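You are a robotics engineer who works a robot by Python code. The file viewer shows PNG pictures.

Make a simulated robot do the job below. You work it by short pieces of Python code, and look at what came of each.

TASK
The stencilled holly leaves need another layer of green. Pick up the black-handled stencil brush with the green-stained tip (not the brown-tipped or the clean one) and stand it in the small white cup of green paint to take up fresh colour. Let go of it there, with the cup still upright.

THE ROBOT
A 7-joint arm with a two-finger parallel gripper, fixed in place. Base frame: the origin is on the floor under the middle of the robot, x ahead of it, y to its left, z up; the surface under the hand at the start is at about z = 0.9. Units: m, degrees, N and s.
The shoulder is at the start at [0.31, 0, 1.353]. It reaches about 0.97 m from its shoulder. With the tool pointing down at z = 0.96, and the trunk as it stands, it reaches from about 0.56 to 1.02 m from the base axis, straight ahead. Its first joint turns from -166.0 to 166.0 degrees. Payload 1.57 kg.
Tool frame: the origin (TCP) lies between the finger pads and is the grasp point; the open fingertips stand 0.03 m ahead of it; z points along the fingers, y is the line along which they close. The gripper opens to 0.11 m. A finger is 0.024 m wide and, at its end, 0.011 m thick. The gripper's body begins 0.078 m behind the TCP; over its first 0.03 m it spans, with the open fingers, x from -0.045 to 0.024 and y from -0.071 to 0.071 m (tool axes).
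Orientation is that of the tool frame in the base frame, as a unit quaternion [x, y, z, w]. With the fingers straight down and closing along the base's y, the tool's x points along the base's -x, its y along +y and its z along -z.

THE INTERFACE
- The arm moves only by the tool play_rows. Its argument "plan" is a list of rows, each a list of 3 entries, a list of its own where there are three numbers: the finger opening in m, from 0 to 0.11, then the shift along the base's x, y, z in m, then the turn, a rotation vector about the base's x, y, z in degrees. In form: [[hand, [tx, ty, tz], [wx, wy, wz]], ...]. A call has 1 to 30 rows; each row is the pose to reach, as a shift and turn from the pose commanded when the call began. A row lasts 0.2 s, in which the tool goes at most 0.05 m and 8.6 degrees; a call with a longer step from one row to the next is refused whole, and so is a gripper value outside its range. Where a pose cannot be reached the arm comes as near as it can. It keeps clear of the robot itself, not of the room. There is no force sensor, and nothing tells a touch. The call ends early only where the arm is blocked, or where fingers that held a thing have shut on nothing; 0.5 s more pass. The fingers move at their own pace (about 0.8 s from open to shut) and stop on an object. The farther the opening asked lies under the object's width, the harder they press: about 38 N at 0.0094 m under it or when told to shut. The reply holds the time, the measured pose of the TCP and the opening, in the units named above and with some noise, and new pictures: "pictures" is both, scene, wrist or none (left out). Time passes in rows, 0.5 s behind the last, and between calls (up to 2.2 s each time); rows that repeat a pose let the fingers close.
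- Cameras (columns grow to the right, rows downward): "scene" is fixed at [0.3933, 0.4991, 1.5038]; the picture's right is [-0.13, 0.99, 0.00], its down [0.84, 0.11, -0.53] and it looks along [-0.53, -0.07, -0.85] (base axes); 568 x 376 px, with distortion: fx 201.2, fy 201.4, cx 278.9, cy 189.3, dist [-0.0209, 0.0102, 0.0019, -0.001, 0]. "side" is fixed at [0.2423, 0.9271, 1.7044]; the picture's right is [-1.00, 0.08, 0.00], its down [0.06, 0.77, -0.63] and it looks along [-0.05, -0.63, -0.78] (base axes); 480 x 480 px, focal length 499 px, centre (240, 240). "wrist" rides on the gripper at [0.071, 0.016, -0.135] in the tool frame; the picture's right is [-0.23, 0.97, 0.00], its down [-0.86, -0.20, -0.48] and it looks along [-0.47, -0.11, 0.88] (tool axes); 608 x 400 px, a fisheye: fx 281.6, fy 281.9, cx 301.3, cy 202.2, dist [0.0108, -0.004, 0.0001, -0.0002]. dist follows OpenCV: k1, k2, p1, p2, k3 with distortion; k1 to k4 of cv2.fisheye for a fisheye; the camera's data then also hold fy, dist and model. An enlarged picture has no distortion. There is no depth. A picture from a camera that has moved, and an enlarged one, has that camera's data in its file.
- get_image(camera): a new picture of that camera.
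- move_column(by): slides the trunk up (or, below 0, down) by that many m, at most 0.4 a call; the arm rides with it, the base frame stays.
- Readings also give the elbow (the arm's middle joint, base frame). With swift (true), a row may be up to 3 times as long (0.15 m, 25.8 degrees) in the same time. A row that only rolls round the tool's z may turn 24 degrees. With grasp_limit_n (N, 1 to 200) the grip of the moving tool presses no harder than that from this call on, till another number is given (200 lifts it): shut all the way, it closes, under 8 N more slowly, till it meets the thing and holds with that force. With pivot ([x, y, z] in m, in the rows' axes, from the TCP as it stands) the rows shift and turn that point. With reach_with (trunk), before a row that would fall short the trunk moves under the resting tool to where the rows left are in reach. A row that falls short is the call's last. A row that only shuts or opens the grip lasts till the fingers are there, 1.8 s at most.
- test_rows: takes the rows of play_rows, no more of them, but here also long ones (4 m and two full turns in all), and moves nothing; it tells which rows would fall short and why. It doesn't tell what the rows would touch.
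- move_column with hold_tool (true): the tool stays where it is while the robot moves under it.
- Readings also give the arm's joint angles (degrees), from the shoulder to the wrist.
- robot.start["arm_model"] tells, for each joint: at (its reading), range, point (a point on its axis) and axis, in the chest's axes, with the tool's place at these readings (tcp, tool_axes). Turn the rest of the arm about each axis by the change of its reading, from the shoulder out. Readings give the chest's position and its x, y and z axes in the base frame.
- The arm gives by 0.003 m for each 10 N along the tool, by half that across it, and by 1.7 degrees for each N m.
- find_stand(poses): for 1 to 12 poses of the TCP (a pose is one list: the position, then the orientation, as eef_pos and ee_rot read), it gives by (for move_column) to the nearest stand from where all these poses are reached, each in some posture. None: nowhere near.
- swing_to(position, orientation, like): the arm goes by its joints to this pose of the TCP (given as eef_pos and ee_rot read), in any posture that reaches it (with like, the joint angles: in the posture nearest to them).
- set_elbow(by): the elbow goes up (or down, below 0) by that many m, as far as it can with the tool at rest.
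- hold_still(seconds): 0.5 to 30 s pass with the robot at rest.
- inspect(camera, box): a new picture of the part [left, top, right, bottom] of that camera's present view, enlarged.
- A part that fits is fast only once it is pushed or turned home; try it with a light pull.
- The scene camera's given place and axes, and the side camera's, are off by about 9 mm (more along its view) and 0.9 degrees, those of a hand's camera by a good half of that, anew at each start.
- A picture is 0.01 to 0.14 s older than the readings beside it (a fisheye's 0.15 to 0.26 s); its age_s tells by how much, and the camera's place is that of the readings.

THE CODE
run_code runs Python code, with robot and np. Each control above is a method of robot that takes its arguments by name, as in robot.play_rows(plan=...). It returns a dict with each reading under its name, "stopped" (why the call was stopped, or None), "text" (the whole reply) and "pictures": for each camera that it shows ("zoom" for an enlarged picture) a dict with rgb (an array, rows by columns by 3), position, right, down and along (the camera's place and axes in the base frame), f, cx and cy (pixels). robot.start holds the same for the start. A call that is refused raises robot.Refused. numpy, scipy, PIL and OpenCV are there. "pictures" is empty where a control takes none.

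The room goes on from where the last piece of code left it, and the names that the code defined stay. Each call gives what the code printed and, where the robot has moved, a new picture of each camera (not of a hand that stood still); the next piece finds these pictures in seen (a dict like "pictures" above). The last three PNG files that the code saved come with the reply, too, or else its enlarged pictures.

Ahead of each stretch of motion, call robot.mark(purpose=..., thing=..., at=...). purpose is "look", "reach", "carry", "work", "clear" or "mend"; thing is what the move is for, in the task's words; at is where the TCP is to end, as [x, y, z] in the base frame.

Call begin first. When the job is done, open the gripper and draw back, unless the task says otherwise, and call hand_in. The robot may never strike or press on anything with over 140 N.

Request:
begin()

```text
The code runs in /workdir/runs/start0.
time: 0.0
eef_pos: [0.0574, 0.4992, 1.2758]
ee_rot: [0.001, 1.0, -0.001, 0.001]
width: 0.11
joint angles: [-157.1, 99.7, 75.7, 85.1, 81.2, 104.9, -110.3]
elbow: [-0.0224, 0.1783, 1.4234]
trunk travel left (down, up): [-0.528, 0.082]
chest position: [0.3094, 0.0024, 1.3523]
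chest axes: [[1.0, -0.0004, 0.0001], [0.0004, 1.0, -0.001], [-0.0001, 0.001, 1.0]]
at 0 s; pictures: scene, wrist, side
```

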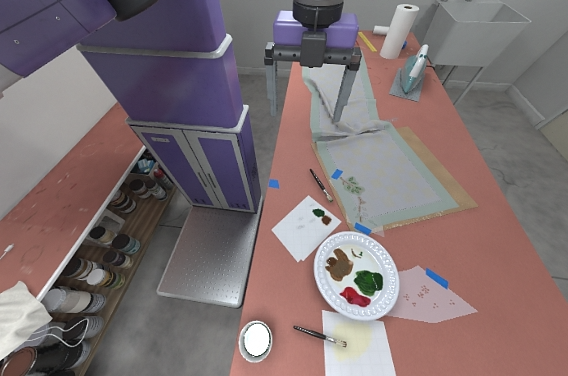

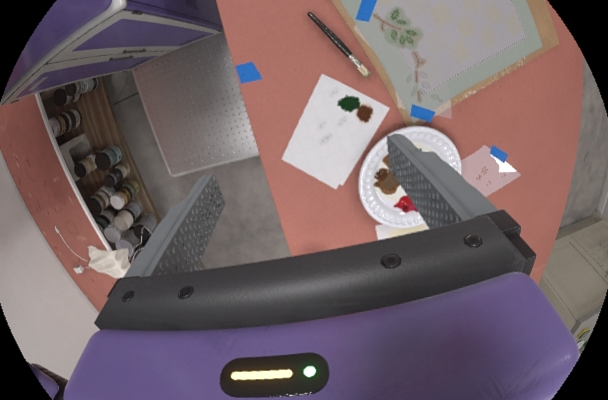

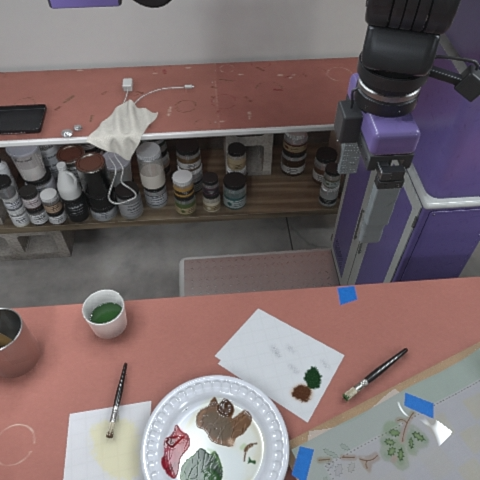

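```python
from PIL import Image
print(robot.start.keys())
print(robot.start['arm_model'])
for k,v in robot.start['pictures'].items():
    print(k,{a:b for a,b in v.items() if a!='rgb'})
a=robot.inspect(camera='side',box=[330,330,420,420])
b=robot.inspect(camera='side',box=[70,355,160,445])
c=robot.inspect(camera='side',box=[0,260,140,400])
```

```text
dict_keys(['stopped', 'text', 'time', 'eef_pos', 'ee_rot', 'width', 'joint angles', 'elbow', 'trunk travel left (down, up)', 'chest position', 'chest axes', 'pictures', 'arm_model'])
{'at': [-157.14, 99.69, 75.7, 85.13, 81.19, 104.86, -110.33], 'range': [[-164.0, 164.0], [-84.0, 124.0], [-147.0, 147.0], [2.0, 147.0], [-164.0, 164.0], [-115.0, 115.0], [-172.0, 172.0]], 'point': [[0.0002, -0.0015, 0.1007], [0.0002, -0.0014, 0.0007], [-0.1038, 0.0424, 0.0201], [-0.3307, 0.178, 0.0744], [-0.33, 0.2878, 0.108], [-0.2526, 0.4962, 0.1673], [-0.2526, 0.4963, 0.0973]], 'axis': [[-0.0001, 0.001, -1.0], [0.3885, 0.9214, 0.0009], [-0.9083, 0.3828, 0.1688], [-0.0544, 0.2919, -0.9549], [0.3362, 0.9058, 0.2578], [-0.9375, 0.3481, -0.0004], [0.0009, 0.0011, -1.0]], 'slides': [False, False, False, False, False, False, False], 'tcp': [-0.2524, 0.4965, -0.0757], 'tool_axes': [[-1.0, 0.0007, -0.0009], [0.0007, 1.0, 0.0011], [0.0009, 0.0011, -1.0]]}
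scene {'position': array([0.3933, 0.4991, 1.5038]), 'right': array([-0.1261,  0.992 ,  0.    ]), 'down': array([ 0.84  ,  0.1068, -0.5319]), 'along': array([-0.5277, -0.0671, -0.8468]), 'f': 201.2, 'cx': 278.9, 'cy': 189.3, 'fy': 201.4, 'dist': array([-0.0209,  0.0102,  0.0019, -0.001 ,  0.    ]), 'model': 'radial', 'age_s': 0.081}
wrist {'position': array([-0.0139,  0.5164,  1.4082]), 'right': array([ 2.272e-01,  9.738e-01, -5.000e-04]), 'down': array([ 0.8547, -0.1992,  0.4795]), 'along': array([ 0.4669, -0.1094, -0.8776]), 'f': 281.6, 'cx': 301.3, 'cy': 202.2, 'fy': 281.9, 'dist': array([ 0.0108, -0.004 ,  0.0001, -0.0002]), 'model': 'fisheye', 'age_s': 0.179}
side {'position': array([0.2423, 0.9271, 1.7044]), 'right': array([-0.9968,  0.0804,  0.    ]), 'down': array([ 0.0623,  0.7729, -0.6314]), 'along': array([-0.0508, -0.6294, -0.7754]), 'f': 498.7, 'cx': 240.0, 'cy': 240.0, 'age_s': 0.094}
at 0 s; pictures: 002_zoom.png, 003_zoom.png, 004_zoom.png
```

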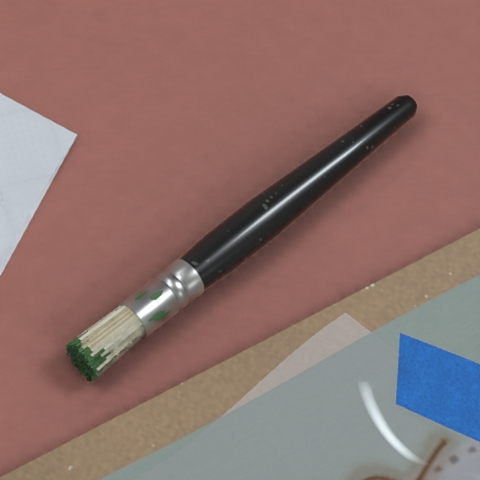

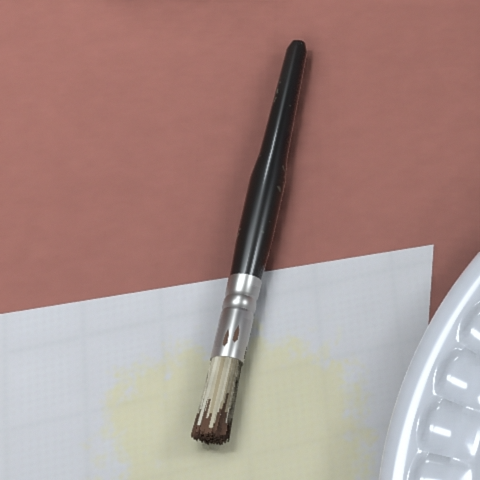

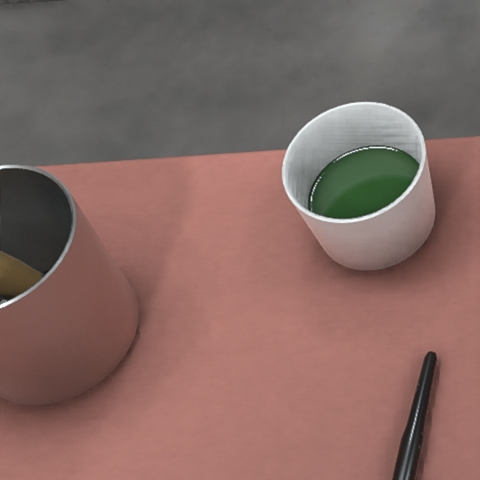

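```python
sA,sB,sC=[r['pictures']['zoom'] for r in (a,b,c)]
d=robot.inspect(camera='scene',box=[292,155,352,215])
e=robot.inspect(camera='scene',box=[225,310,289,374])
f=robot.inspect(camera='wrist',box=[290,0,390,100])
cA,cC,wA=[r['pictures']['zoom'] for r in (d,e,f)]
for v in (sA,sC,cA,cC,wA): print(v['rgb'].shape,{a:b for a,b in v.items() if a!='rgb'})
```

```text
(480, 480, 3) {'position': array([0.2423, 0.9271, 1.7044]), 'right': array([-0.9968,  0.0804,  0.    ]), 'down': array([ 0.0623,  0.7729, -0.6314]), 'along': array([-0.0508, -0.6294, -0.7754]), 'f': 2659.7, 'cx': -480.0, 'cy': -480.0, 'age_s': 0.094}
(480, 480, 3) {'position': array([0.2423, 0.9271, 1.7044]), 'right': array([-0.9968,  0.0804,  0.    ]), 'down': array([ 0.0623,  0.7729, -0.6314]), 'along': array([-0.0508, -0.6294, -0.7754]), 'f': 1709.8, 'cx': 822.9, 'cy': -68.6, 'age_s': 0.094}
(377, 568, 3) {'position': array([0.3933, 0.4991, 1.5038]), 'right': array([-0.1261,  0.992 ,  0.    ]), 'down': array([ 0.84  ,  0.1068, -0.5319]), 'along': array([-0.5277, -0.0671, -0.8468]), 'f': 1258.9, 'cx': 13.2, 'cy': 215.7, 'age_s': 0.081}
(377, 568, 3) {'position': array([0.3933, 0.4991, 1.5038]), 'right': array([-0.1261,  0.992 ,  0.    ]), 'down': array([ 0.84  ,  0.1068, -0.5319]), 'along': array([-0.5277, -0.0671, -0.8468]), 'f': 1173.7, 'cx': 411.4, 'cy': -705.6, 'age_s': 0.081}
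(608, 608, 3) {'position': array([-0.0139,  0.5164,  1.4082]), 'right': array([ 2.272e-01,  9.738e-01, -5.000e-04]), 'down': array([ 0.8547, -0.1992,  0.4795]), 'along': array([ 0.4669, -0.1094, -0.8776]), 'f': 1156.8, 'cx': 102.1, 'cy': 1046.2, 'age_s': 0.179}
at 0 s; pictures: 005_zoom.png, 006_zoom.png, 007_zoom.png
```

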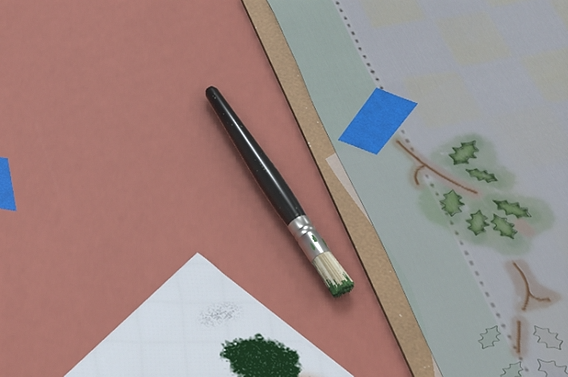

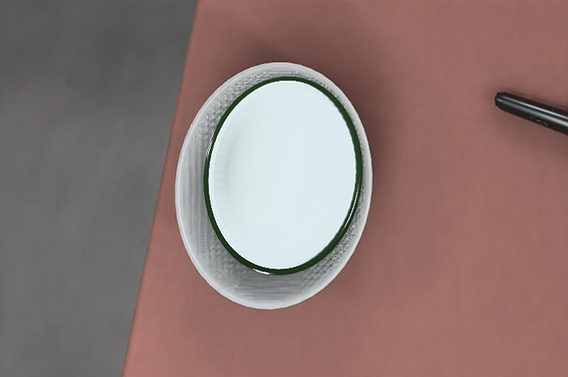

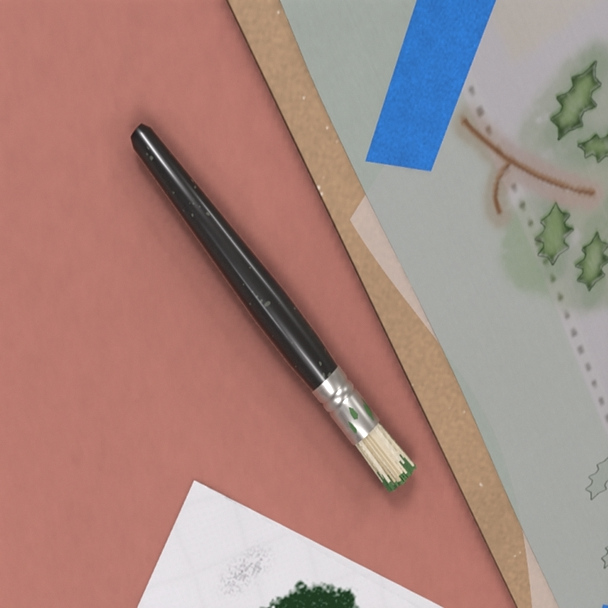

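```python
import cv2
from scipy.spatial.transform import Rotation as R
def ray(c,u,v):
    m=c.get('model')
    K=np.array([[c['f'],0,c['cx']],[0,c.get('fy',c['f']),c['cy']],[0,0,1]])
    if m=='fisheye': x,y=cv2.fisheye.undistortPoints(np.array([[[u,v]]],float),K,np.array(c['dist']))[0,0]
    elif m=='radial': x,y=cv2.undistortPoints(np.array([[[u,v]]],float),K,np.array(c['dist']))[0,0]
    else: x,y=(u-c['cx'])/c['f'],(v-c['cy'])/c['f']
    d=x*c['right']+y*c['down']+c['along']
    return np.array(c['position']),d/np.linalg.norm(d)
def tri(*rs):
    A=np.zeros((3,3));b=np.zeros(3)
    for o,d in rs:
        M=np.eye(3)-np.outer(d,d);A+=M;b+=M@o
    p=np.linalg.solve(A,b)
    return p.round(4),[round(float(np.linalg.norm(np.cross(p-o,d))),4) for o,d in rs]
def onz(r,z):
    o,d=r; return (o+d*(z-o[2])/d[2]).round(4)
def proj(c,p):
    q=np.array(p)-c['position']; x,y,z=q@c['right'],q@c['down'],q@c['along']
    K=np.array([[c['f'],0,c['cx']],[0,c.get('fy',c['f']),c['cy']],[0,0,1]])
    m=c.get('model')
    if m=='fisheye': return cv2.fisheye.distortPoints(np.array([[[x/z,y/z]]]),K,np.array(c['dist']))[0,0]
    if m=='radial': return cv2.projectPoints(np.array([[x,y,z]]),np.zeros(3),np.zeros(3),K,np.array(c['dist']))[0][0,0]
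    return np.array([c['cx']+c['f']*x/z,c['cy']+c['f']*y/z])
pts={'end':((412,102),(210,90),(137,130)),'ferr':((191,273),(297,219),(325,380)),'fer2':((136,318),(318,253),(364,434)),'tip':((82,362),(342,290),(401,479)),'paper':((77,134),(198,252),(194,480)),'tape':((401,333),(338,139),(366,160))}
for k,(p,q,r) in pts.items():
    rs=[ray(sA,*p),ray(cA,*q),ray(wA,*r)]
    print(k,tri(*rs),[onz(x,0.905) for x in rs])
print(tri(ray(sC,355,162),ray(cC,274,186)))
print(tri(ray(sC,431,354),ray(cC,498,99)))
```

```text
end (array([-0.0887,  0.5506,  0.9016]), [0.0063, 0.0076, 0.0075]) [array([-0.0827,  0.5479,  0.905 ]), array([-0.083 ,  0.5574,  0.905 ]), array([-0.0952,  0.5475,  0.905 ])]
ferr (array([-3.000e-04,  6.035e-01,  9.036e-01]), [0.0054, 0.0067, 0.0061]) [array([0.0038, 0.6001, 0.905 ]), array([0.0022, 0.6098, 0.905 ]), array([-0.0059,  0.6006,  0.905 ])]
fer2 (array([0.0205, 0.6159, 0.9027]), [0.0049, 0.0062, 0.0055]) [array([0.0244, 0.6132, 0.905 ]), array([0.023 , 0.6215, 0.905 ]), array([0.0155, 0.6127, 0.905 ])]
tip (array([0.0401, 0.6285, 0.9005]), [0.0053, 0.0071, 0.006]) [array([0.0442, 0.6257, 0.905 ]), array([0.0448, 0.6343, 0.905 ]), array([0.0343, 0.6249, 0.905 ])]
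paper (array([0.0227, 0.5497, 0.8944]), [0.0059, 0.0072, 0.0065]) [array([0.0295, 0.5503, 0.905 ]), array([0.0308, 0.5558, 0.905 ]), array([0.0162, 0.546 , 0.905 ])]
tape (array([-0.0626,  0.6272,  0.9001]), [0.0062, 0.0075, 0.0073]) [array([-0.0565,  0.6245,  0.905 ]), array([-0.0563,  0.6332,  0.905 ]), array([-0.0689,  0.6236,  0.905 ])]
(array([0.4449, 0.4537, 0.9588]), [0.0031, 0.0031])
(array([0.4099, 0.5373, 0.9081]), [0.0026, 0.0026])
at 0 s; pictures: none, as the robot has not moved
```

```python
def Z(cam,box): return robot.inspect(camera=cam,box=box)['pictures']['zoom']
W0=robot.start['pictures']['wrist']; S0=robot.start['pictures']['side']; C0=robot.start['pictures']['scene']
w0=[Z('wrist',bx) for bx in ([225,30,345,150],[270,70,400,200],[345,0,465,130],[150,150,270,270],[370,110,490,230])]
sF=Z('side',[320,150,430,260]); cF=Z('scene',[255,30,375,140]); sCup=Z('side',[65,275,145,355])
```

```text
at 0 s; pictures: 013_zoom.png, 014_zoom.png, 015_zoom.png
```

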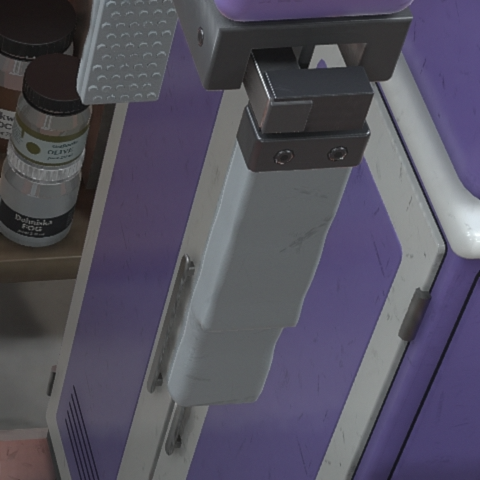

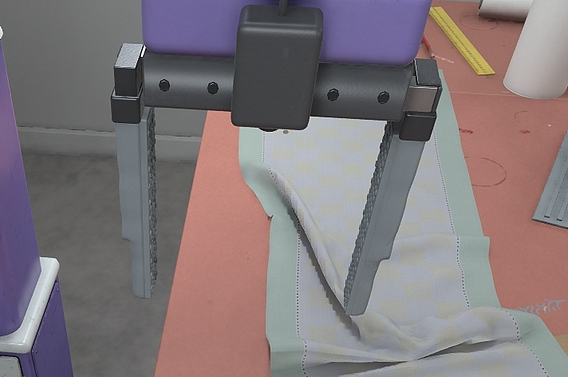

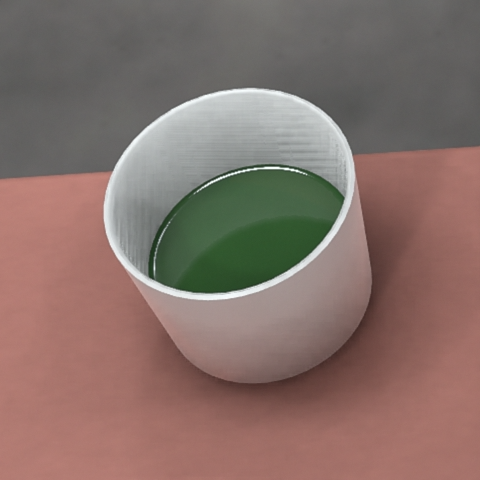

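```python
from scipy.optimize import least_squares
def fitc(P):
    P=np.array(P)[:,:2]; A=np.c_[2*P,np.ones(len(P))]; s=np.linalg.lstsq(A,(P**2).sum(1),rcond=None)[0]
    r=np.sqrt(s[2]+s[0]**2+s[1]**2); return s[:2].round(4),round(r,4),(np.linalg.norm(P-s[:2],axis=1)-r).round(4)
rimS=[(104,210),(120,160),(170,112),(248,88),(310,103),(345,140),(355,180),(335,236),(280,282),(205,300),(150,287),(115,252)]
rimC=[(278,62),(330,80),(362,125),(373,180),(358,245),(320,293),(268,309),(215,290),(184,245),(175,195),(190,130),(230,78)]
for z in (0.95,0.96,0.97):
    print(z,fitc([onz(ray(sCup,*p),z) for p in rimS]),fitc([onz(ray(cC,*p),z) for p in rimC]))
print('base',fitc([onz(ray(sCup,*p),0.897) for p in [(185,355),(215,376),(255,383),(300,373),(340,347),(365,312),(372,285)]]))
for z in (0.92,0.93,0.94):
    print('paint',z,fitc([onz(ray(sCup,*p),z) for p in [(149,265),(160,228),(200,185),(270,164),(320,177),(342,195)]]))
print('can',[fitc([onz(ray(sC,*p),z) for p in [(0,166),(30,167),(60,182),(76,215),(65,252),(40,283),(0,308)]]) for z in (0.98,1.0,1.02)],fitc([onz(ray(sC,*p),0.897) for p in [(0,398),(40,404),(85,393),(120,365),(139,320)]]))
# brush diameters
for p,q in [((228,291),(262,269)),((262,328),(293,303)),((312,390),(338,368)),((178,209),(203,191))]:
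    print(np.linalg.norm(onz(ray(wA,*p),0.905)-onz(ray(wA,*q),0.905)))
Image.fromarray(w0[3]['rgb']).save('a.png');Image.fromarray(w0[4]['rgb']).save('b.png')
# rectified brush
def rect(c,p0,h,z,L=0.2,Wd=0.06,s=5000):
    h=np.array([h[0],h[1],0.]);h/=np.linalg.norm(h);n=np.array([h[1],-h[0],0])
    uu,vv=np.meshgrid(np.arange(int(L*s))/s-L/2,np.arange(int(Wd*s))/s-Wd/2)
    P=np.array([p0[0],p0[1],z])+uu[...,None]*h+vv[...,None]*n-c['position']
    x=P@c['right']/(P@c['along']);y=P@c['down']/(P@c['along'])
    return cv2.remap(c['rgb'],(c['cx']+c['f']*x).astype('f4'),(c['cy']+c['f']*y).astype('f4'),cv2.INTER_CUBIC)
Image.fromarray(np.vstack([rect(c,(-0.0243,0.5895),(0.856,0.517),0.903) for c in (sA,cA,wA)])).save('c.png')
```

```text
0.95 (array([0.4447, 0.4468]), np.float64(0.0361), array([ 0.0001,  0.    , -0.0002,  0.0002, -0.    , -0.0003,  0.0002,
        0.0002, -0.0002, -0.0001,  0.0002, -0.0001])) (array([0.4471, 0.4537]), np.float64(0.0373), array([ 0.0002,  0.    , -0.0003,  0.    , -0.    ,  0.0003, -0.0002,
        0.0001,  0.0001, -0.    , -0.0005,  0.0003]))
0.96 (array([0.442 , 0.4531]), np.float64(0.0356), array([ 0.0002, -0.    , -0.0003,  0.0002,  0.    , -0.0003,  0.0002,
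        0.0001, -0.0002, -0.0001,  0.0002, -0.0001])) (array([0.4461, 0.4545]), np.float64(0.0366), array([ 0.0002,  0.    , -0.0003, -0.    , -0.    ,  0.0003, -0.0002,
        0.0001,  0.    , -0.0001, -0.0004,  0.0003]))
0.97 (array([0.4393, 0.4595]), np.float64(0.0351), array([ 0.0002,  0.    , -0.0002,  0.0001, -0.    , -0.0003,  0.0002,
        0.0002, -0.0002, -0.0001,  0.0001, -0.0001])) (array([0.4452, 0.4553]), np.float64(0.036), array([ 0.0002,  0.    , -0.0003, -0.    , -0.    ,  0.0003, -0.0002,
        0.0001,  0.0001,  0.    , -0.0004,  0.0003]))
base (array([0.4435, 0.45  ]), np.float64(0.031), array([-0.0001,  0.0001,  0.0001, -0.0001, -0.0001, -0.    ,  0.0001]))
paint 0.92 (array([0.4438, 0.4493]), np.float64(0.0307), array([ 0.    , -0.0001,  0.0001,  0.    , -0.0001,  0.0001]))
paint 0.93 (array([0.4413, 0.4554]), np.float64(0.0304), array([ 0.0001, -0.0001,  0.0001,  0.    , -0.0001,  0.0001]))
paint 0.94 (array([0.4387, 0.4615]), np.float64(0.03), array([ 0.0001, -0.0001,  0.0001,  0.    , -0.0001,  0.0001]))
can [(array([0.607 , 0.4948]), np.float64(0.0401), array([-0.    , -0.0001, -0.    ,  0.0005, -0.0004, -0.0003,  0.0003])), (array([0.597 , 0.5067]), np.float64(0.0391), array([-0.    , -0.0001, -0.    ,  0.0005, -0.0004, -0.0003,  0.0003])), (array([0.5869, 0.5187]), np.float64(0.0379), array([-0.0001, -0.    , -0.0001,  0.0005, -0.0004, -0.0003,  0.0003]))] (array([0.6005, 0.5029]), np.float64(0.0405), array([ 0.0005, -0.0009,  0.0002,  0.0004, -0.0003]))
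0.01373608386695421
0.01344618905117736
0.011587061750072751
0.010183319694480816
at 0 s; pictures: a.png, b.png, c.png
```

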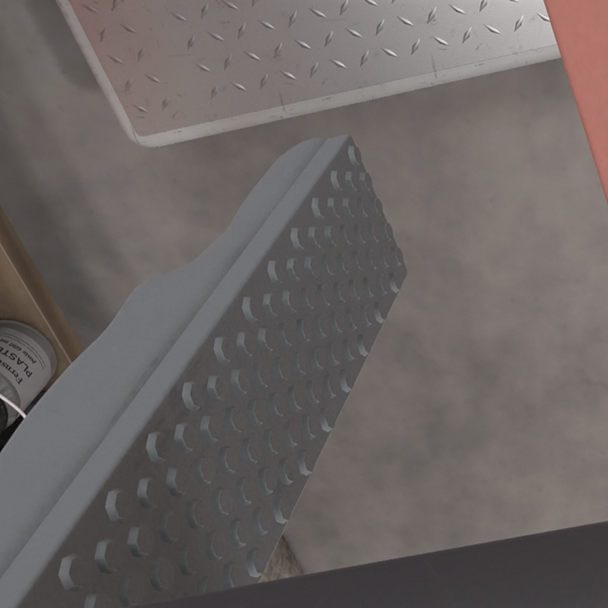

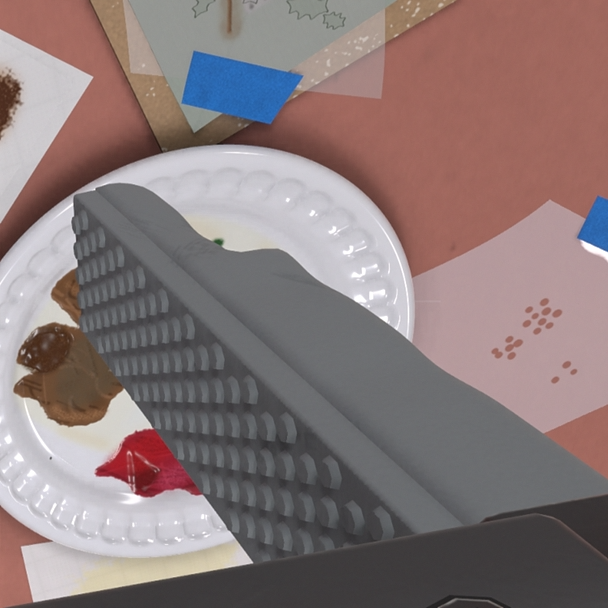

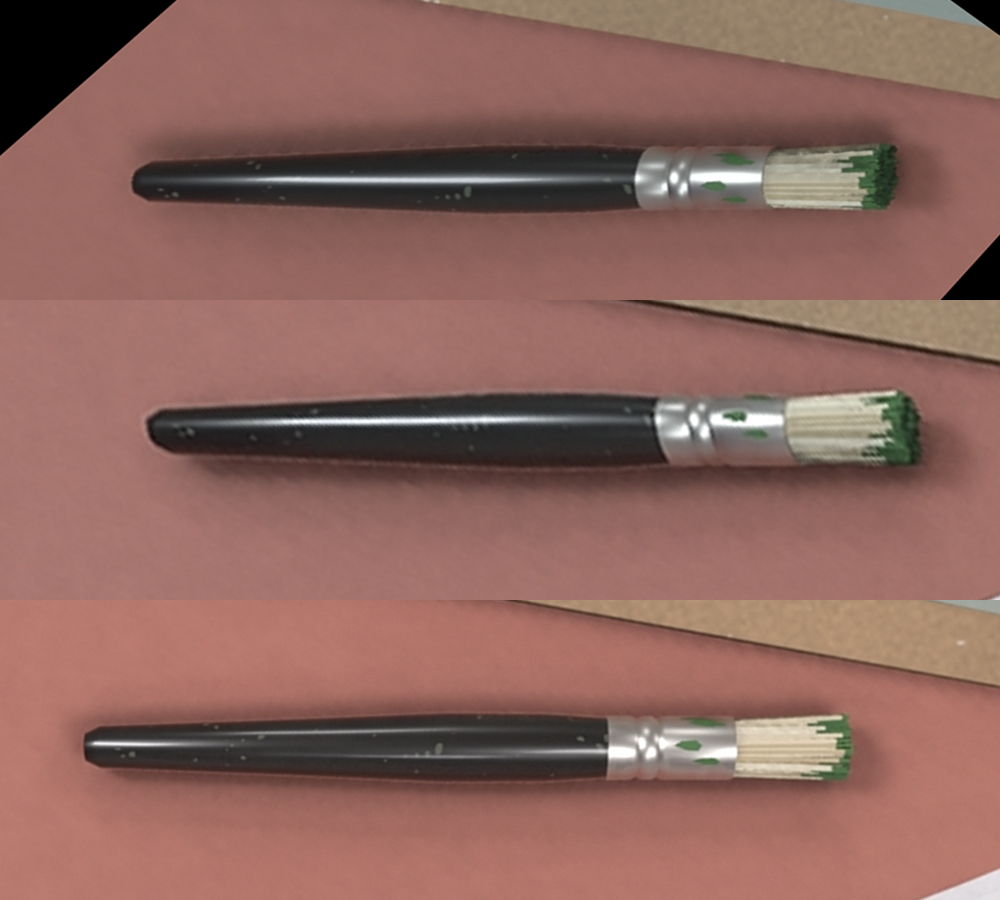

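```python
R0=R.from_matrix(np.diag([-1.,1,-1]))
def ori(az,tilt): return R.from_euler('z',az,degrees=True)*R.from_euler('y',-tilt,degrees=True)*R0
cmd={'p':np.array(robot.start['eef_pos']),'R':R.from_quat(robot.start['ee_rot']),'w':0.11}
def row(w,p,Rr): return [float(w),[float(x) for x in (np.array(p)-cmd['p'])],[float(x) for x in (Rr*cmd['R'].inv()).as_rotvec(degrees=True)]]
def ease(n):
    t=np.arange(1,n+1)/n; return t*t*(3-2*t)
def line(p,Rr,w,n):
    rv=(Rr*cmd['R'].inv()).as_rotvec()
    return [(cmd['w']+(w-cmd['w'])*s,cmd['p']+(np.array(p)-cmd['p'])*s,R.from_rotvec(rv*s)*cmd['R']) for s in ease(n)]
def play(poses,**k):
    r=robot.play_rows(plan=[row(*q) for q in poses],**k)
    cmd['w'],cmd['p'],cmd['R']=poses[-1][0],np.array(poses[-1][1]),poses[-1][2]
    print(r['text']); return r
az=31.1; h=np.array([np.cos(np.radians(az)),np.sin(np.radians(az)),0])
tip=np.array([0.039,0.628,0.905]); g=tip-0.088*h
Rg=ori(az,20); Gt=np.array([0.004,0,0.027])
pg=g-Rg.apply(Gt); ph=pg-0.06*Rg.apply([0,0,1])
print(pg,ph)
for a2 in (31,0,-30,60):
    Rc=ori(a2,-43); h2=np.array([np.cos(np.radians(a2)),np.sin(np.radians(a2)),0])
    pc=np.array([0.444,0.452,0.984])-0.04*h2-Rc.apply(Gt)
    print(a2,robot.test_rows(plan=[row(.034,ph,Rg),row(.034,pg,Rg),row(.034,pg+[0,0,.1],Rg),row(.034,pc+[0,0,.09],Rc),row(.034,pc,Rc)])['text'])
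P0=np.array(robot.start['eef_pos']);Q0=R.from_quat(robot.start['ee_rot'])
for c,y in ((w0[3],-.055),(w0[4],.055)):
    print([proj(c,P0+Q0.apply([x,y,0.03])).round(1) for x in (.012,-.012)])
print(Q0.inv().apply(W0['position']-P0))
```

```text
[-0.04104023  0.57971665  0.93173978] [-0.05861186  0.56911676  0.98812134]
31 would fall short: row 4, 5 (row 4: joint 6, 7 at its end (1 is at the shoulder); short by 0.181 m and 23.0 degrees; another posture of the arm reaches the last pose; with reach_with the robot looks for a place from which the rows are in reach)
0 would fall short: row 4, 5 (row 4: the arm would meet the robot's body; short by 0.012 m and 2.0 degrees; another posture of the arm reaches the last pose; with reach_with the robot looks for a place from which the rows are in reach)
-30 every row is in reach
60 would fall short: row 4, 5 (row 4: the arm would meet the robot's body; short by 0.238 m and 34.0 degrees; another posture of the arm reaches the last pose; with reach_with the robot looks for a place from which the rows are in reach)
[array([353.2, 175.8]), array([411.5, 314.4])]
[array([ 56.2, 234.7]), array([ 68.2, 371.2])]
[ 0.07106902  0.01679265 -0.13257636]
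at 0 s; pictures: scene, wrist, side
```

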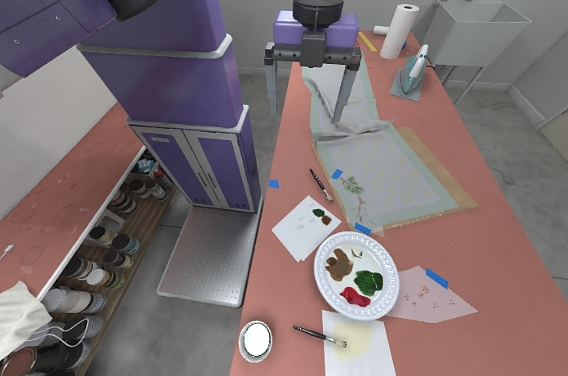

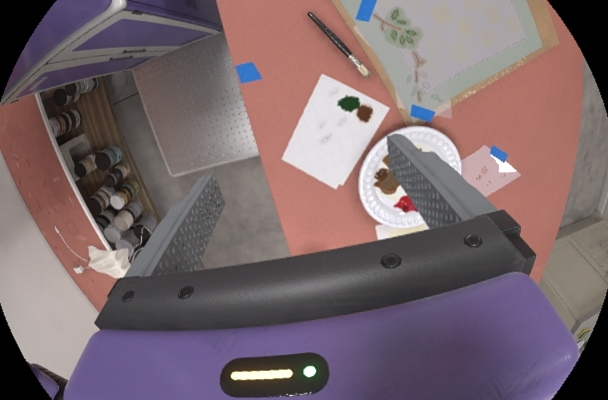

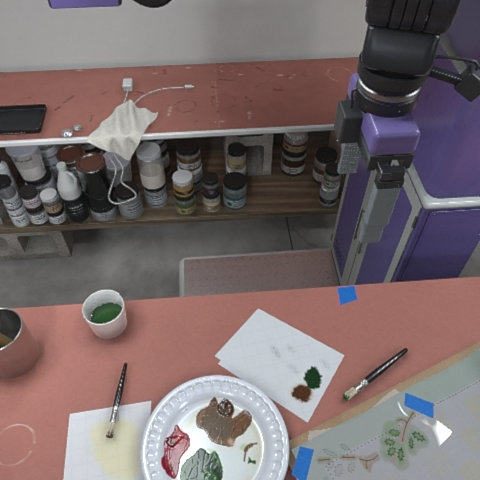

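```python
for a2 in (-20,-35,-50,-70,-90):
  for tl in (-43,-55):
    Rc=ori(a2,tl); h2=np.array([np.cos(np.radians(a2)),np.sin(np.radians(a2)),0])
    pc=np.array([0.444,0.452,0.984])-0.04*h2-Rc.apply(Gt)
    print(a2,tl,robot.test_rows(plan=[row(.034,ph,Rg),row(.034,pg,Rg),row(.034,pg+[0,0,.1],Rg),row(.034,pc+[0,0,.09],Rc),row(.034,pc,Rc),row(.034,pc-0.12*Rc.apply([0,0,1]),Rc)])['text'])
```

```text
-20 -43 would fall short: row 6 (row 6: the arm would meet the robot's body; short by 0.029 m and 0.0 degrees; another posture of the arm reaches the last pose; with reach_with the robot looks for a place from which the rows are in reach)
-20 -55 would fall short: row 4, 5, 6 (row 4: the arm would meet the robot's body; short by 0.01 m and 2.0 degrees; another posture of the arm reaches the last pose; with reach_with the robot looks for a place from which the rows are in reach)
-35 -43 would fall short: row 6 (row 6: the arm would meet the robot's body; short by 0.006 m and 0.0 degrees; another posture of the arm reaches the last pose; with reach_with the robot looks for a place from which the rows are in reach)
-35 -55 would fall short: row 6 (row 6: the arm would meet the robot's body; short by 0.078 m and 0.0 degrees; another posture of the arm reaches the last pose; with reach_with the robot looks for a place from which the rows are in reach)
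-50 -43 every row is in reach
-50 -55 would fall short: row 6 (row 6: the arm would meet the robot's body; short by 0.053 m and 0.0 degrees; another posture of the arm reaches the last pose; with reach_with the robot looks for a place from which the rows are in reach)
-70 -43 every row is in reach
-70 -55 would fall short: row 6 (row 6: the arm would meet the robot's body; short by 0.01 m and 0.0 degrees; another posture of the arm reaches the last pose; with reach_with the robot looks for a place from which the rows are in reach)
-90 -43 would fall short: row 6 (row 6: joint 4 at its end (1 is at the shoulder); short by 0.013 m and 0.0 degrees; the last pose is in reach with the trunk moved by 0.05 m; with reach_with the robot looks for a place from which the rows are in reach)
-90 -55 would fall short: row 6 (row 6: joint 4 at its end (1 is at the shoulder); short by 0.026 m and 0.0 degrees; the last pose is in reach with the trunk moved by 0.05 m; with reach_with the robot looks for a place from which the rows are in reach)
at 0 s; pictures: scene, wrist, side
```

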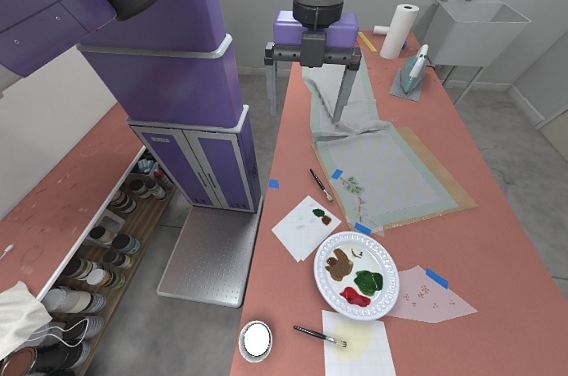

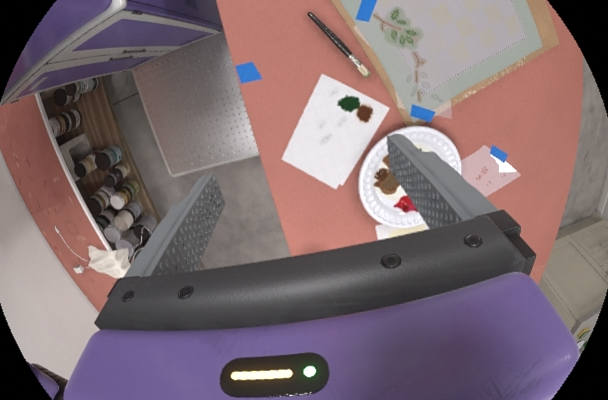

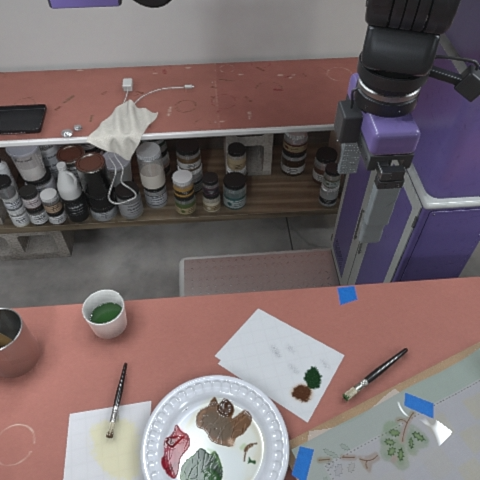

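```python
robot.mark(purpose='reach',thing='black-handled stencil brush with the green-stained tip',at=[float(x) for x in pg])
r1=play(line(ph,Rg,0.036,11),pictures='both')
print(ph,Rg.as_quat())
```

```text
time: 3.5
eef_pos: [-0.0585, 0.5689, 0.9878]
ee_rot: [-0.267, 0.948, 0.048, 0.167]
width: 0.0352
joint angles: [-150.6, 75.6, 83.4, 43.6, 84.9, 79.6, -101.4]
elbow: [0.0071, 0.2135, 1.259]
joints allow a turn about the tool's z of: [270.0, -70.0]
trunk travel left (down, up): [-0.528, 0.082]
chest position: [0.3093, 0.0026, 1.3519]
chest axes: [[1.0, 0.0, 0.0002], [0.0, 1.0, -0.0011], [-0.0002, 0.0011, 1.0]]
[-0.05861186  0.56911676  0.98812134] [-0.26400647  0.94876071  0.04655146  0.16729211]
at 4 s; pictures: scene, wrist, side
```

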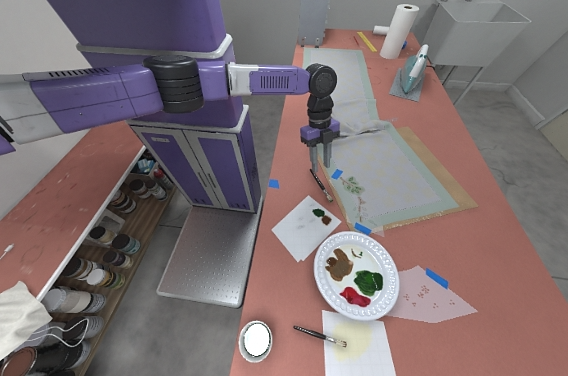

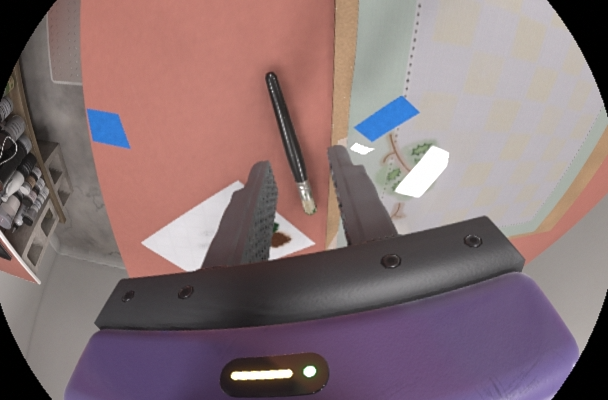

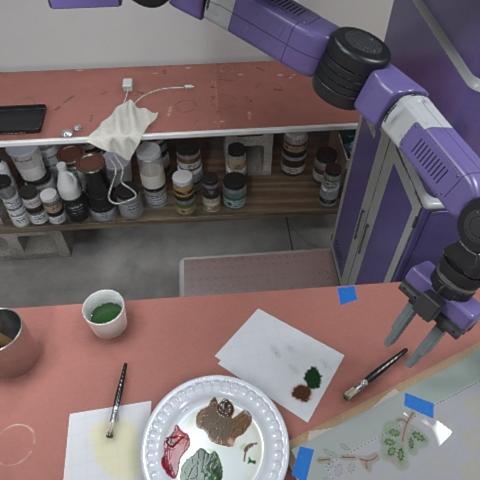

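```python
w1=Z('wrist',[215,55,385,225]); s1=Z('side',[335,310,435,410]); c1=Z('scene',[290,145,354,209])
W1=seen['wrist']
for v in (w1,W1): print({a:b for a,b in v.items() if a!='rgb'})
def up(c,n,k=2): Image.fromarray(cv2.resize(c['rgb'],None,fx=k,fy=k,interpolation=cv2.INTER_CUBIC)).save(n)
up(w1,'a.png');up(s1,'b.png');up(c1,'c.png')
```

```text
{'position': array([-0.1629,  0.5244,  1.0896]), 'right': array([-0.3258,  0.9423,  0.0762]), 'down': array([0.6481, 0.1638, 0.7437]), 'along': array([ 0.6883,  0.2917, -0.6642]), 'f': 885.8, 'cx': 308.7, 'cy': 530.1, 'age_s': 0.195}
{'position': array([-0.1629,  0.5244,  1.0896]), 'right': array([-0.3258,  0.9423,  0.0762]), 'down': array([0.6481, 0.1638, 0.7437]), 'along': array([ 0.6883,  0.2917, -0.6642]), 'f': 281.6, 'cx': 301.3, 'cy': 202.2, 'fy': 281.9, 'dist': array([ 0.0108, -0.004 ,  0.0001, -0.0002]), 'model': 'fisheye', 'age_s': 0.195}
at 4 s; pictures: a.png, b.png, c.png
```

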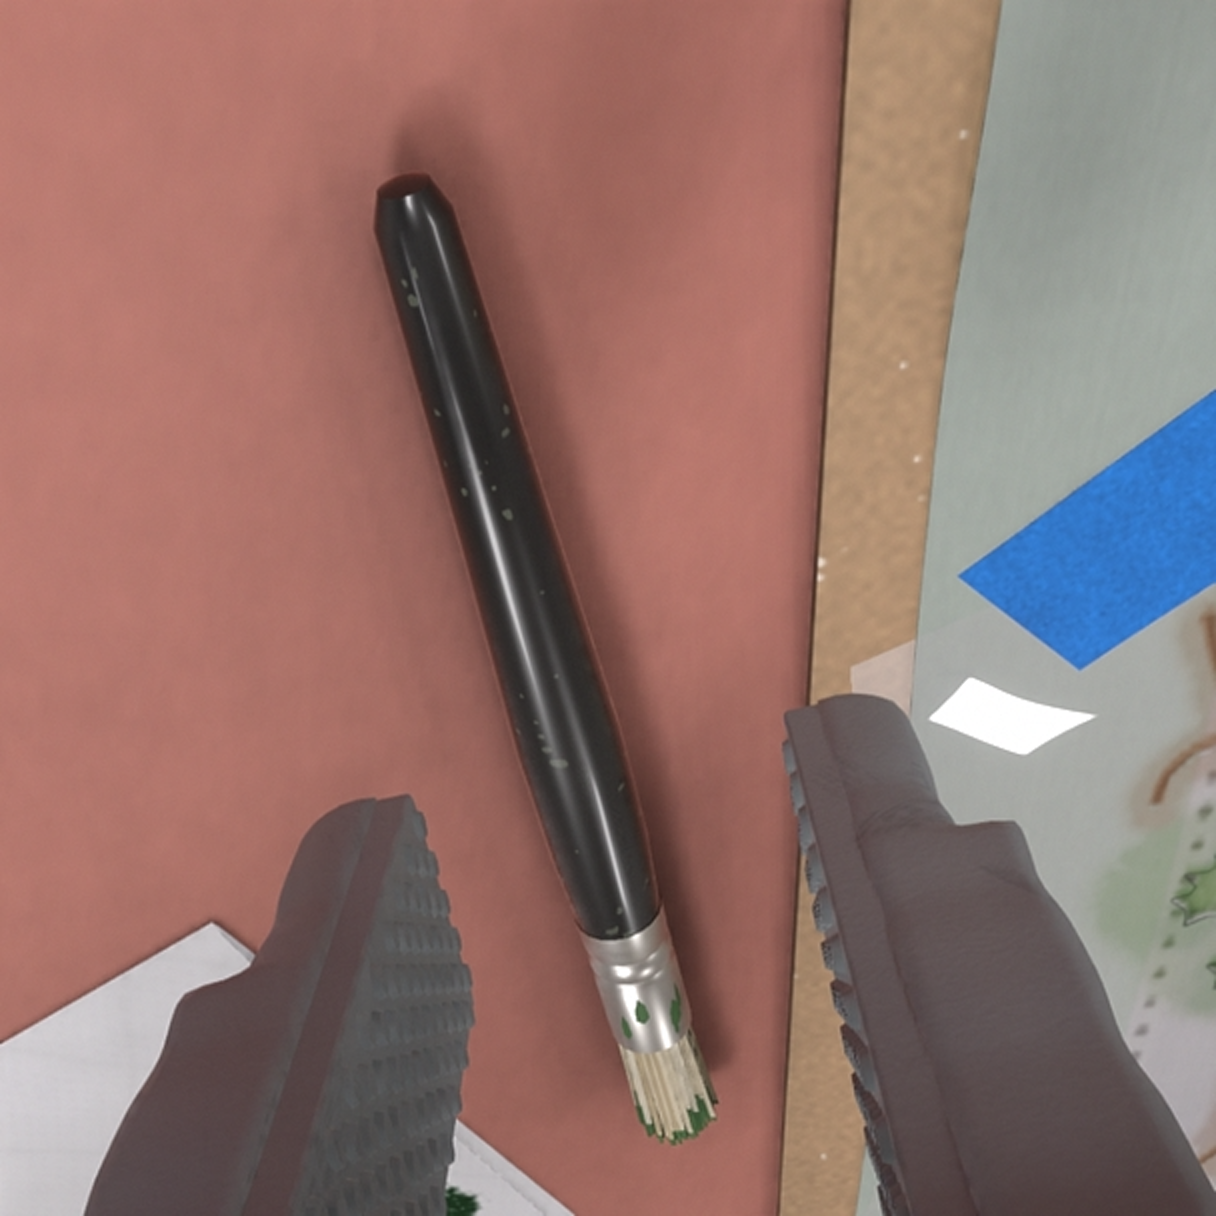

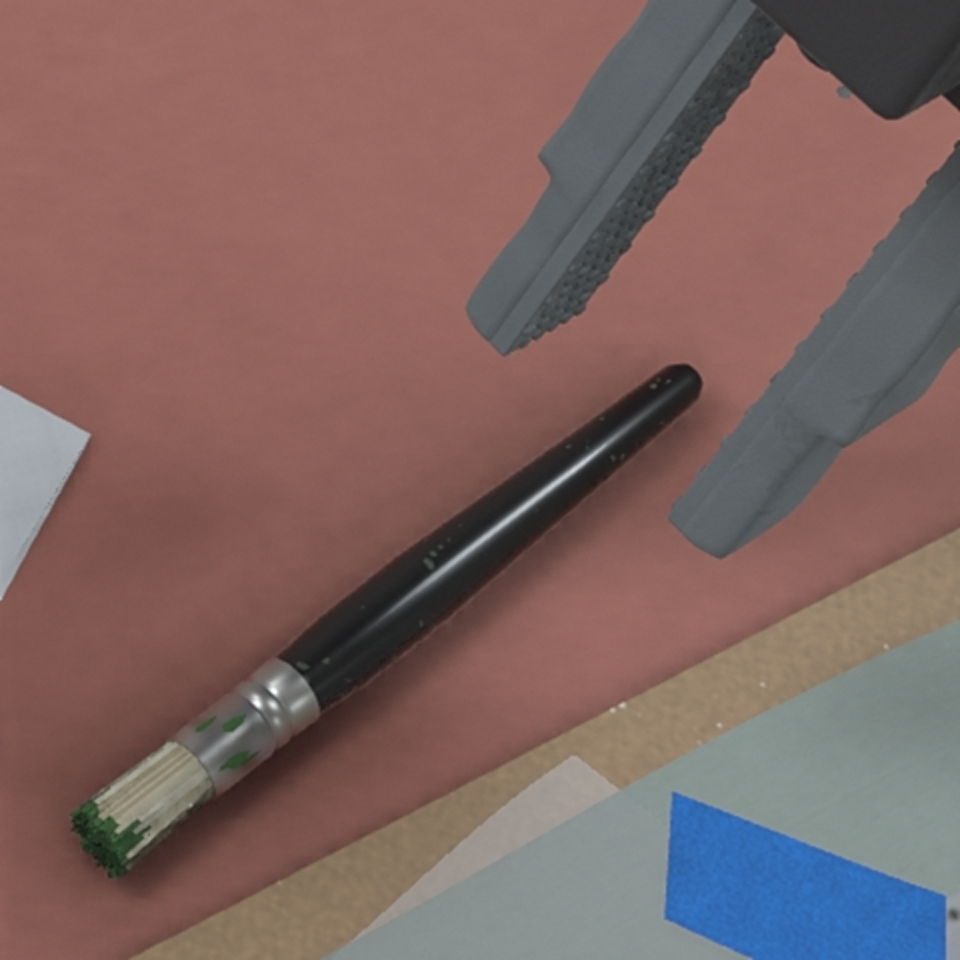

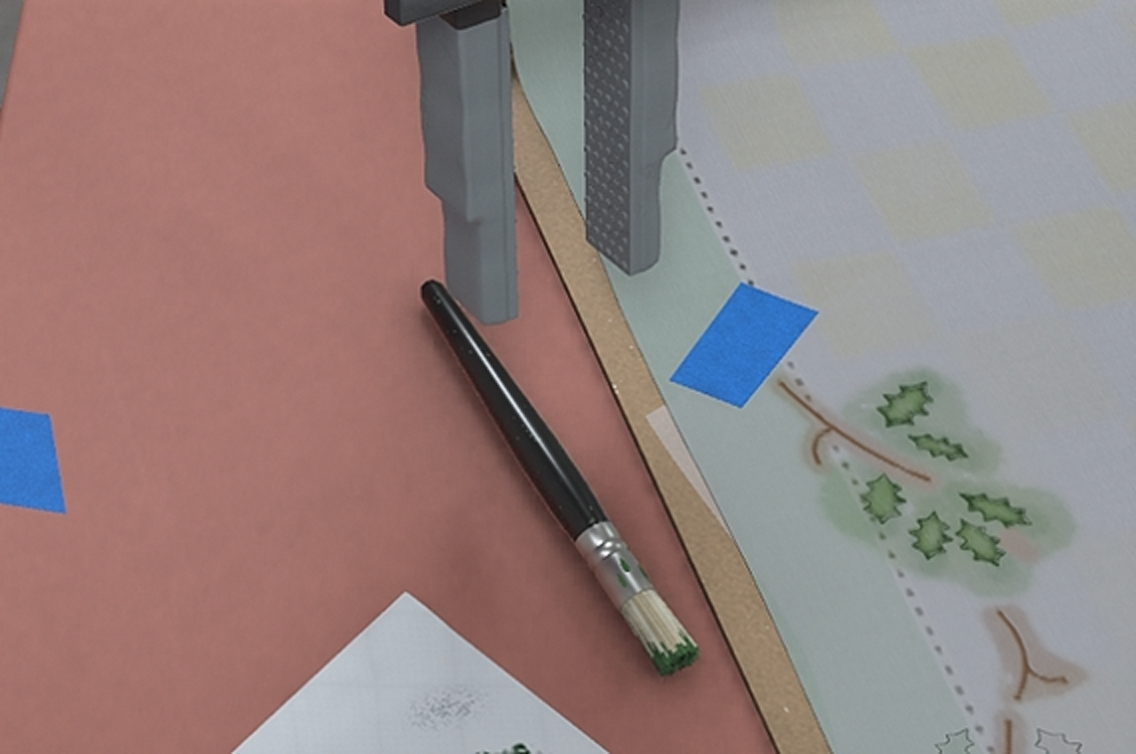

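```python
w1b=Z('wrist',[75,95,255,275]); w1c=Z('wrist',[280,85,450,255])
up(w1b,'a.png');up(w1c,'b.png')
Image.fromarray(np.hstack([w0[0]['rgb'],w0[1]['rgb']])).save('c.png')
print(w0[0]['rgb'].shape,w0[1]['rgb'].shape)
```

```text
(608, 608, 3) (608, 608, 3)
at 4 s; pictures: a.png, b.png, c.png
```

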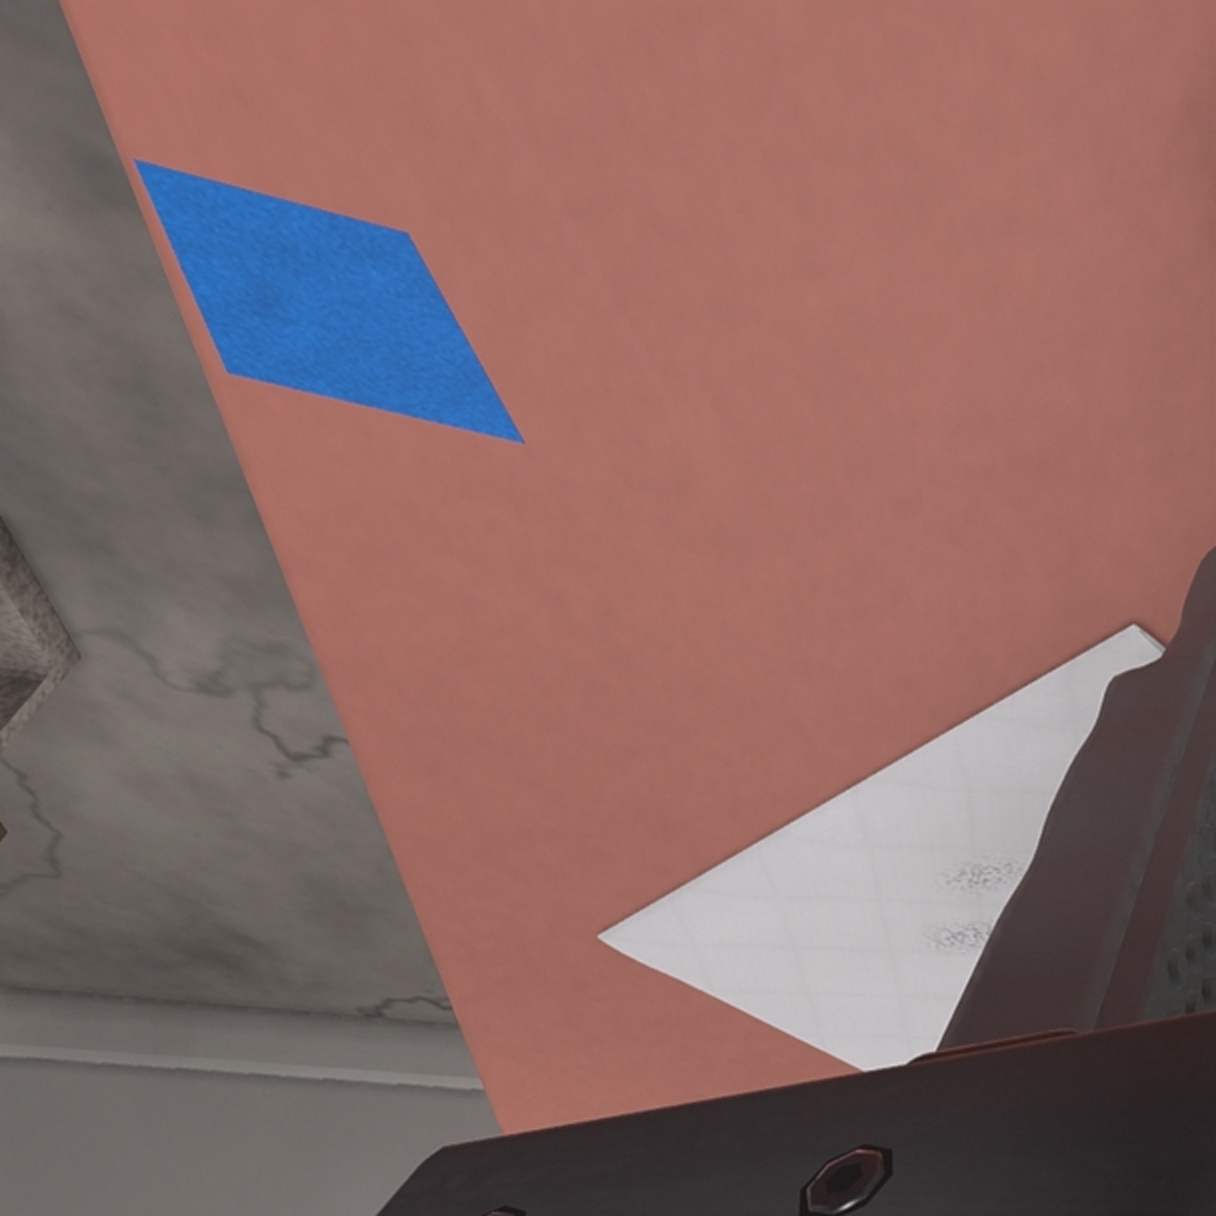

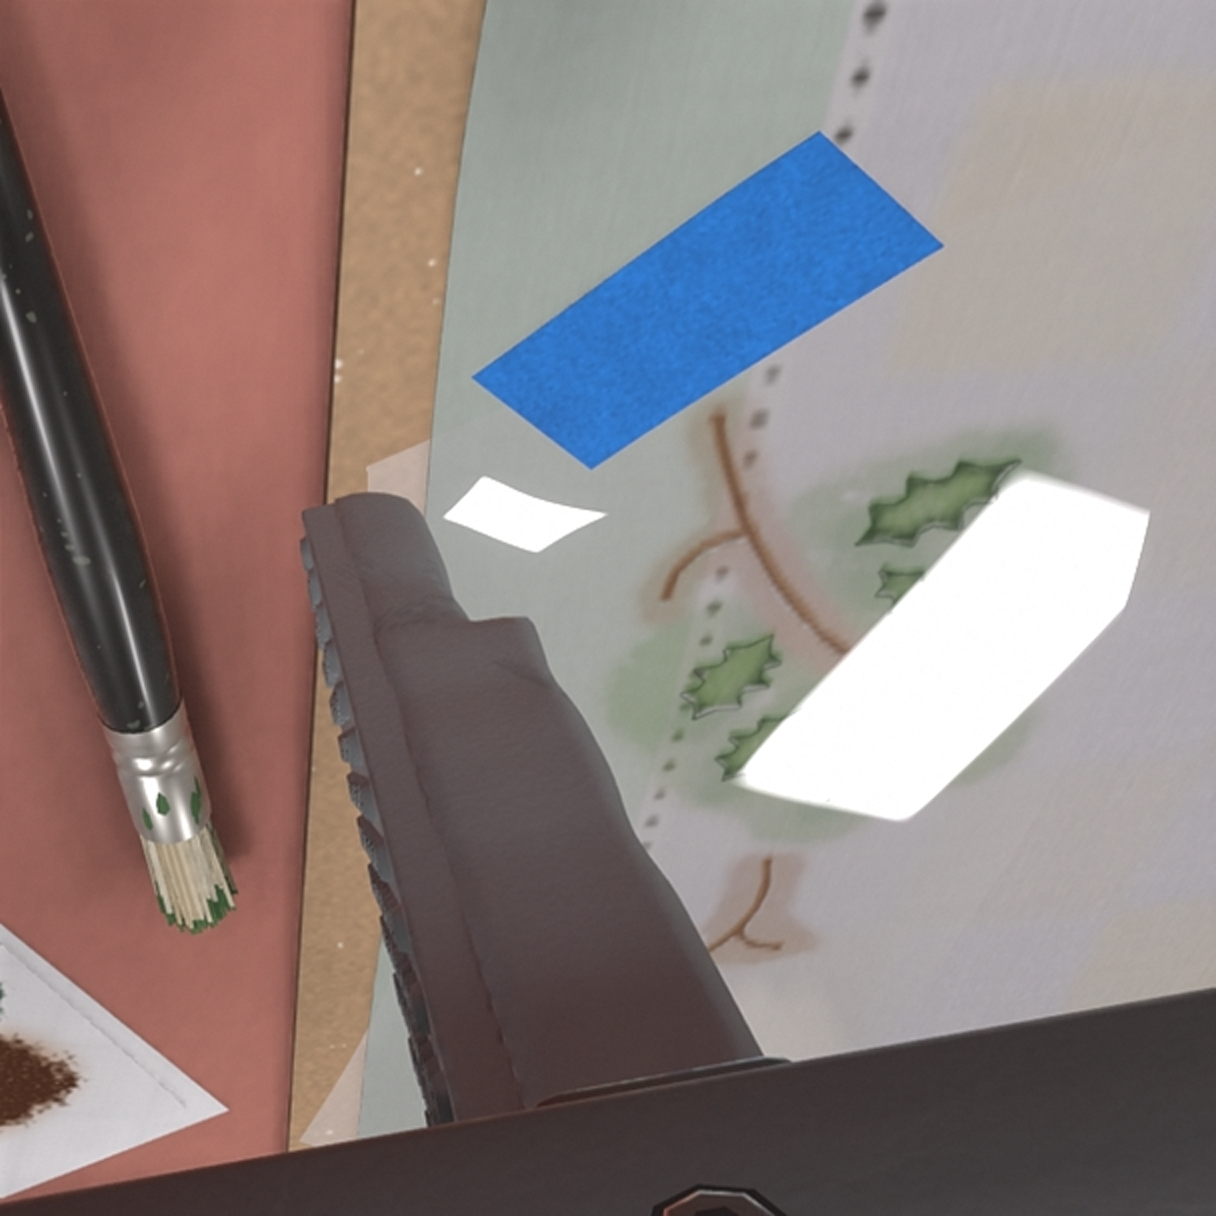

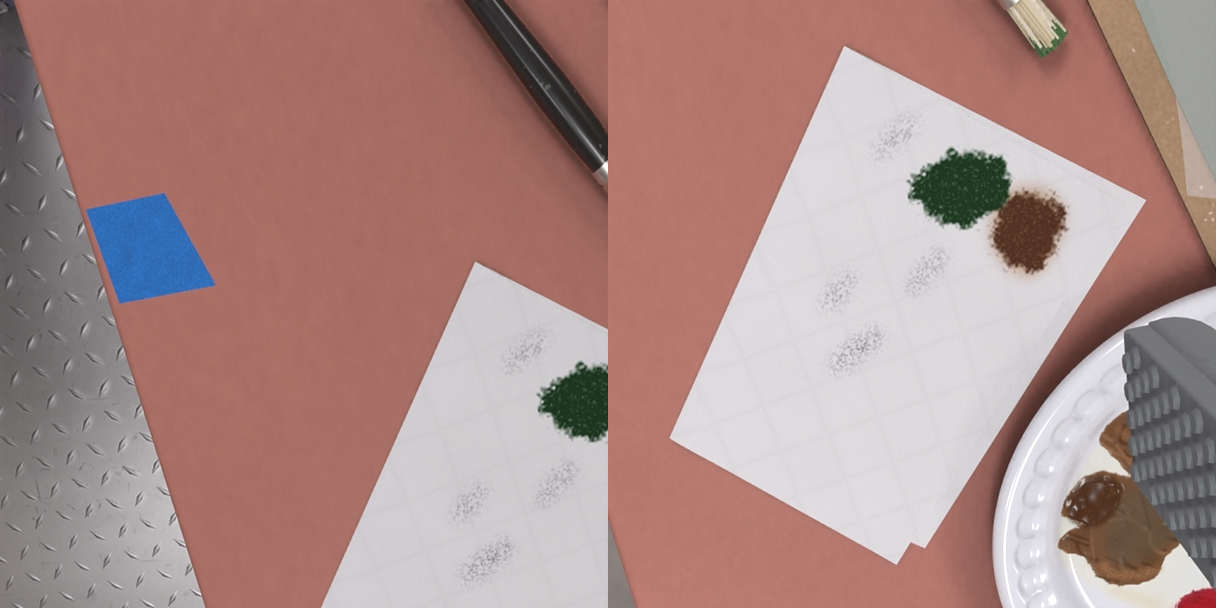

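```python
s1b=Z('side',[205,275,365,435]); c1b=Z('scene',[255,170,355,270])
up(s1b,'a.png');up(c1b,'b.png')
```

```text
at 4 s; pictures: a.png, b.png
```

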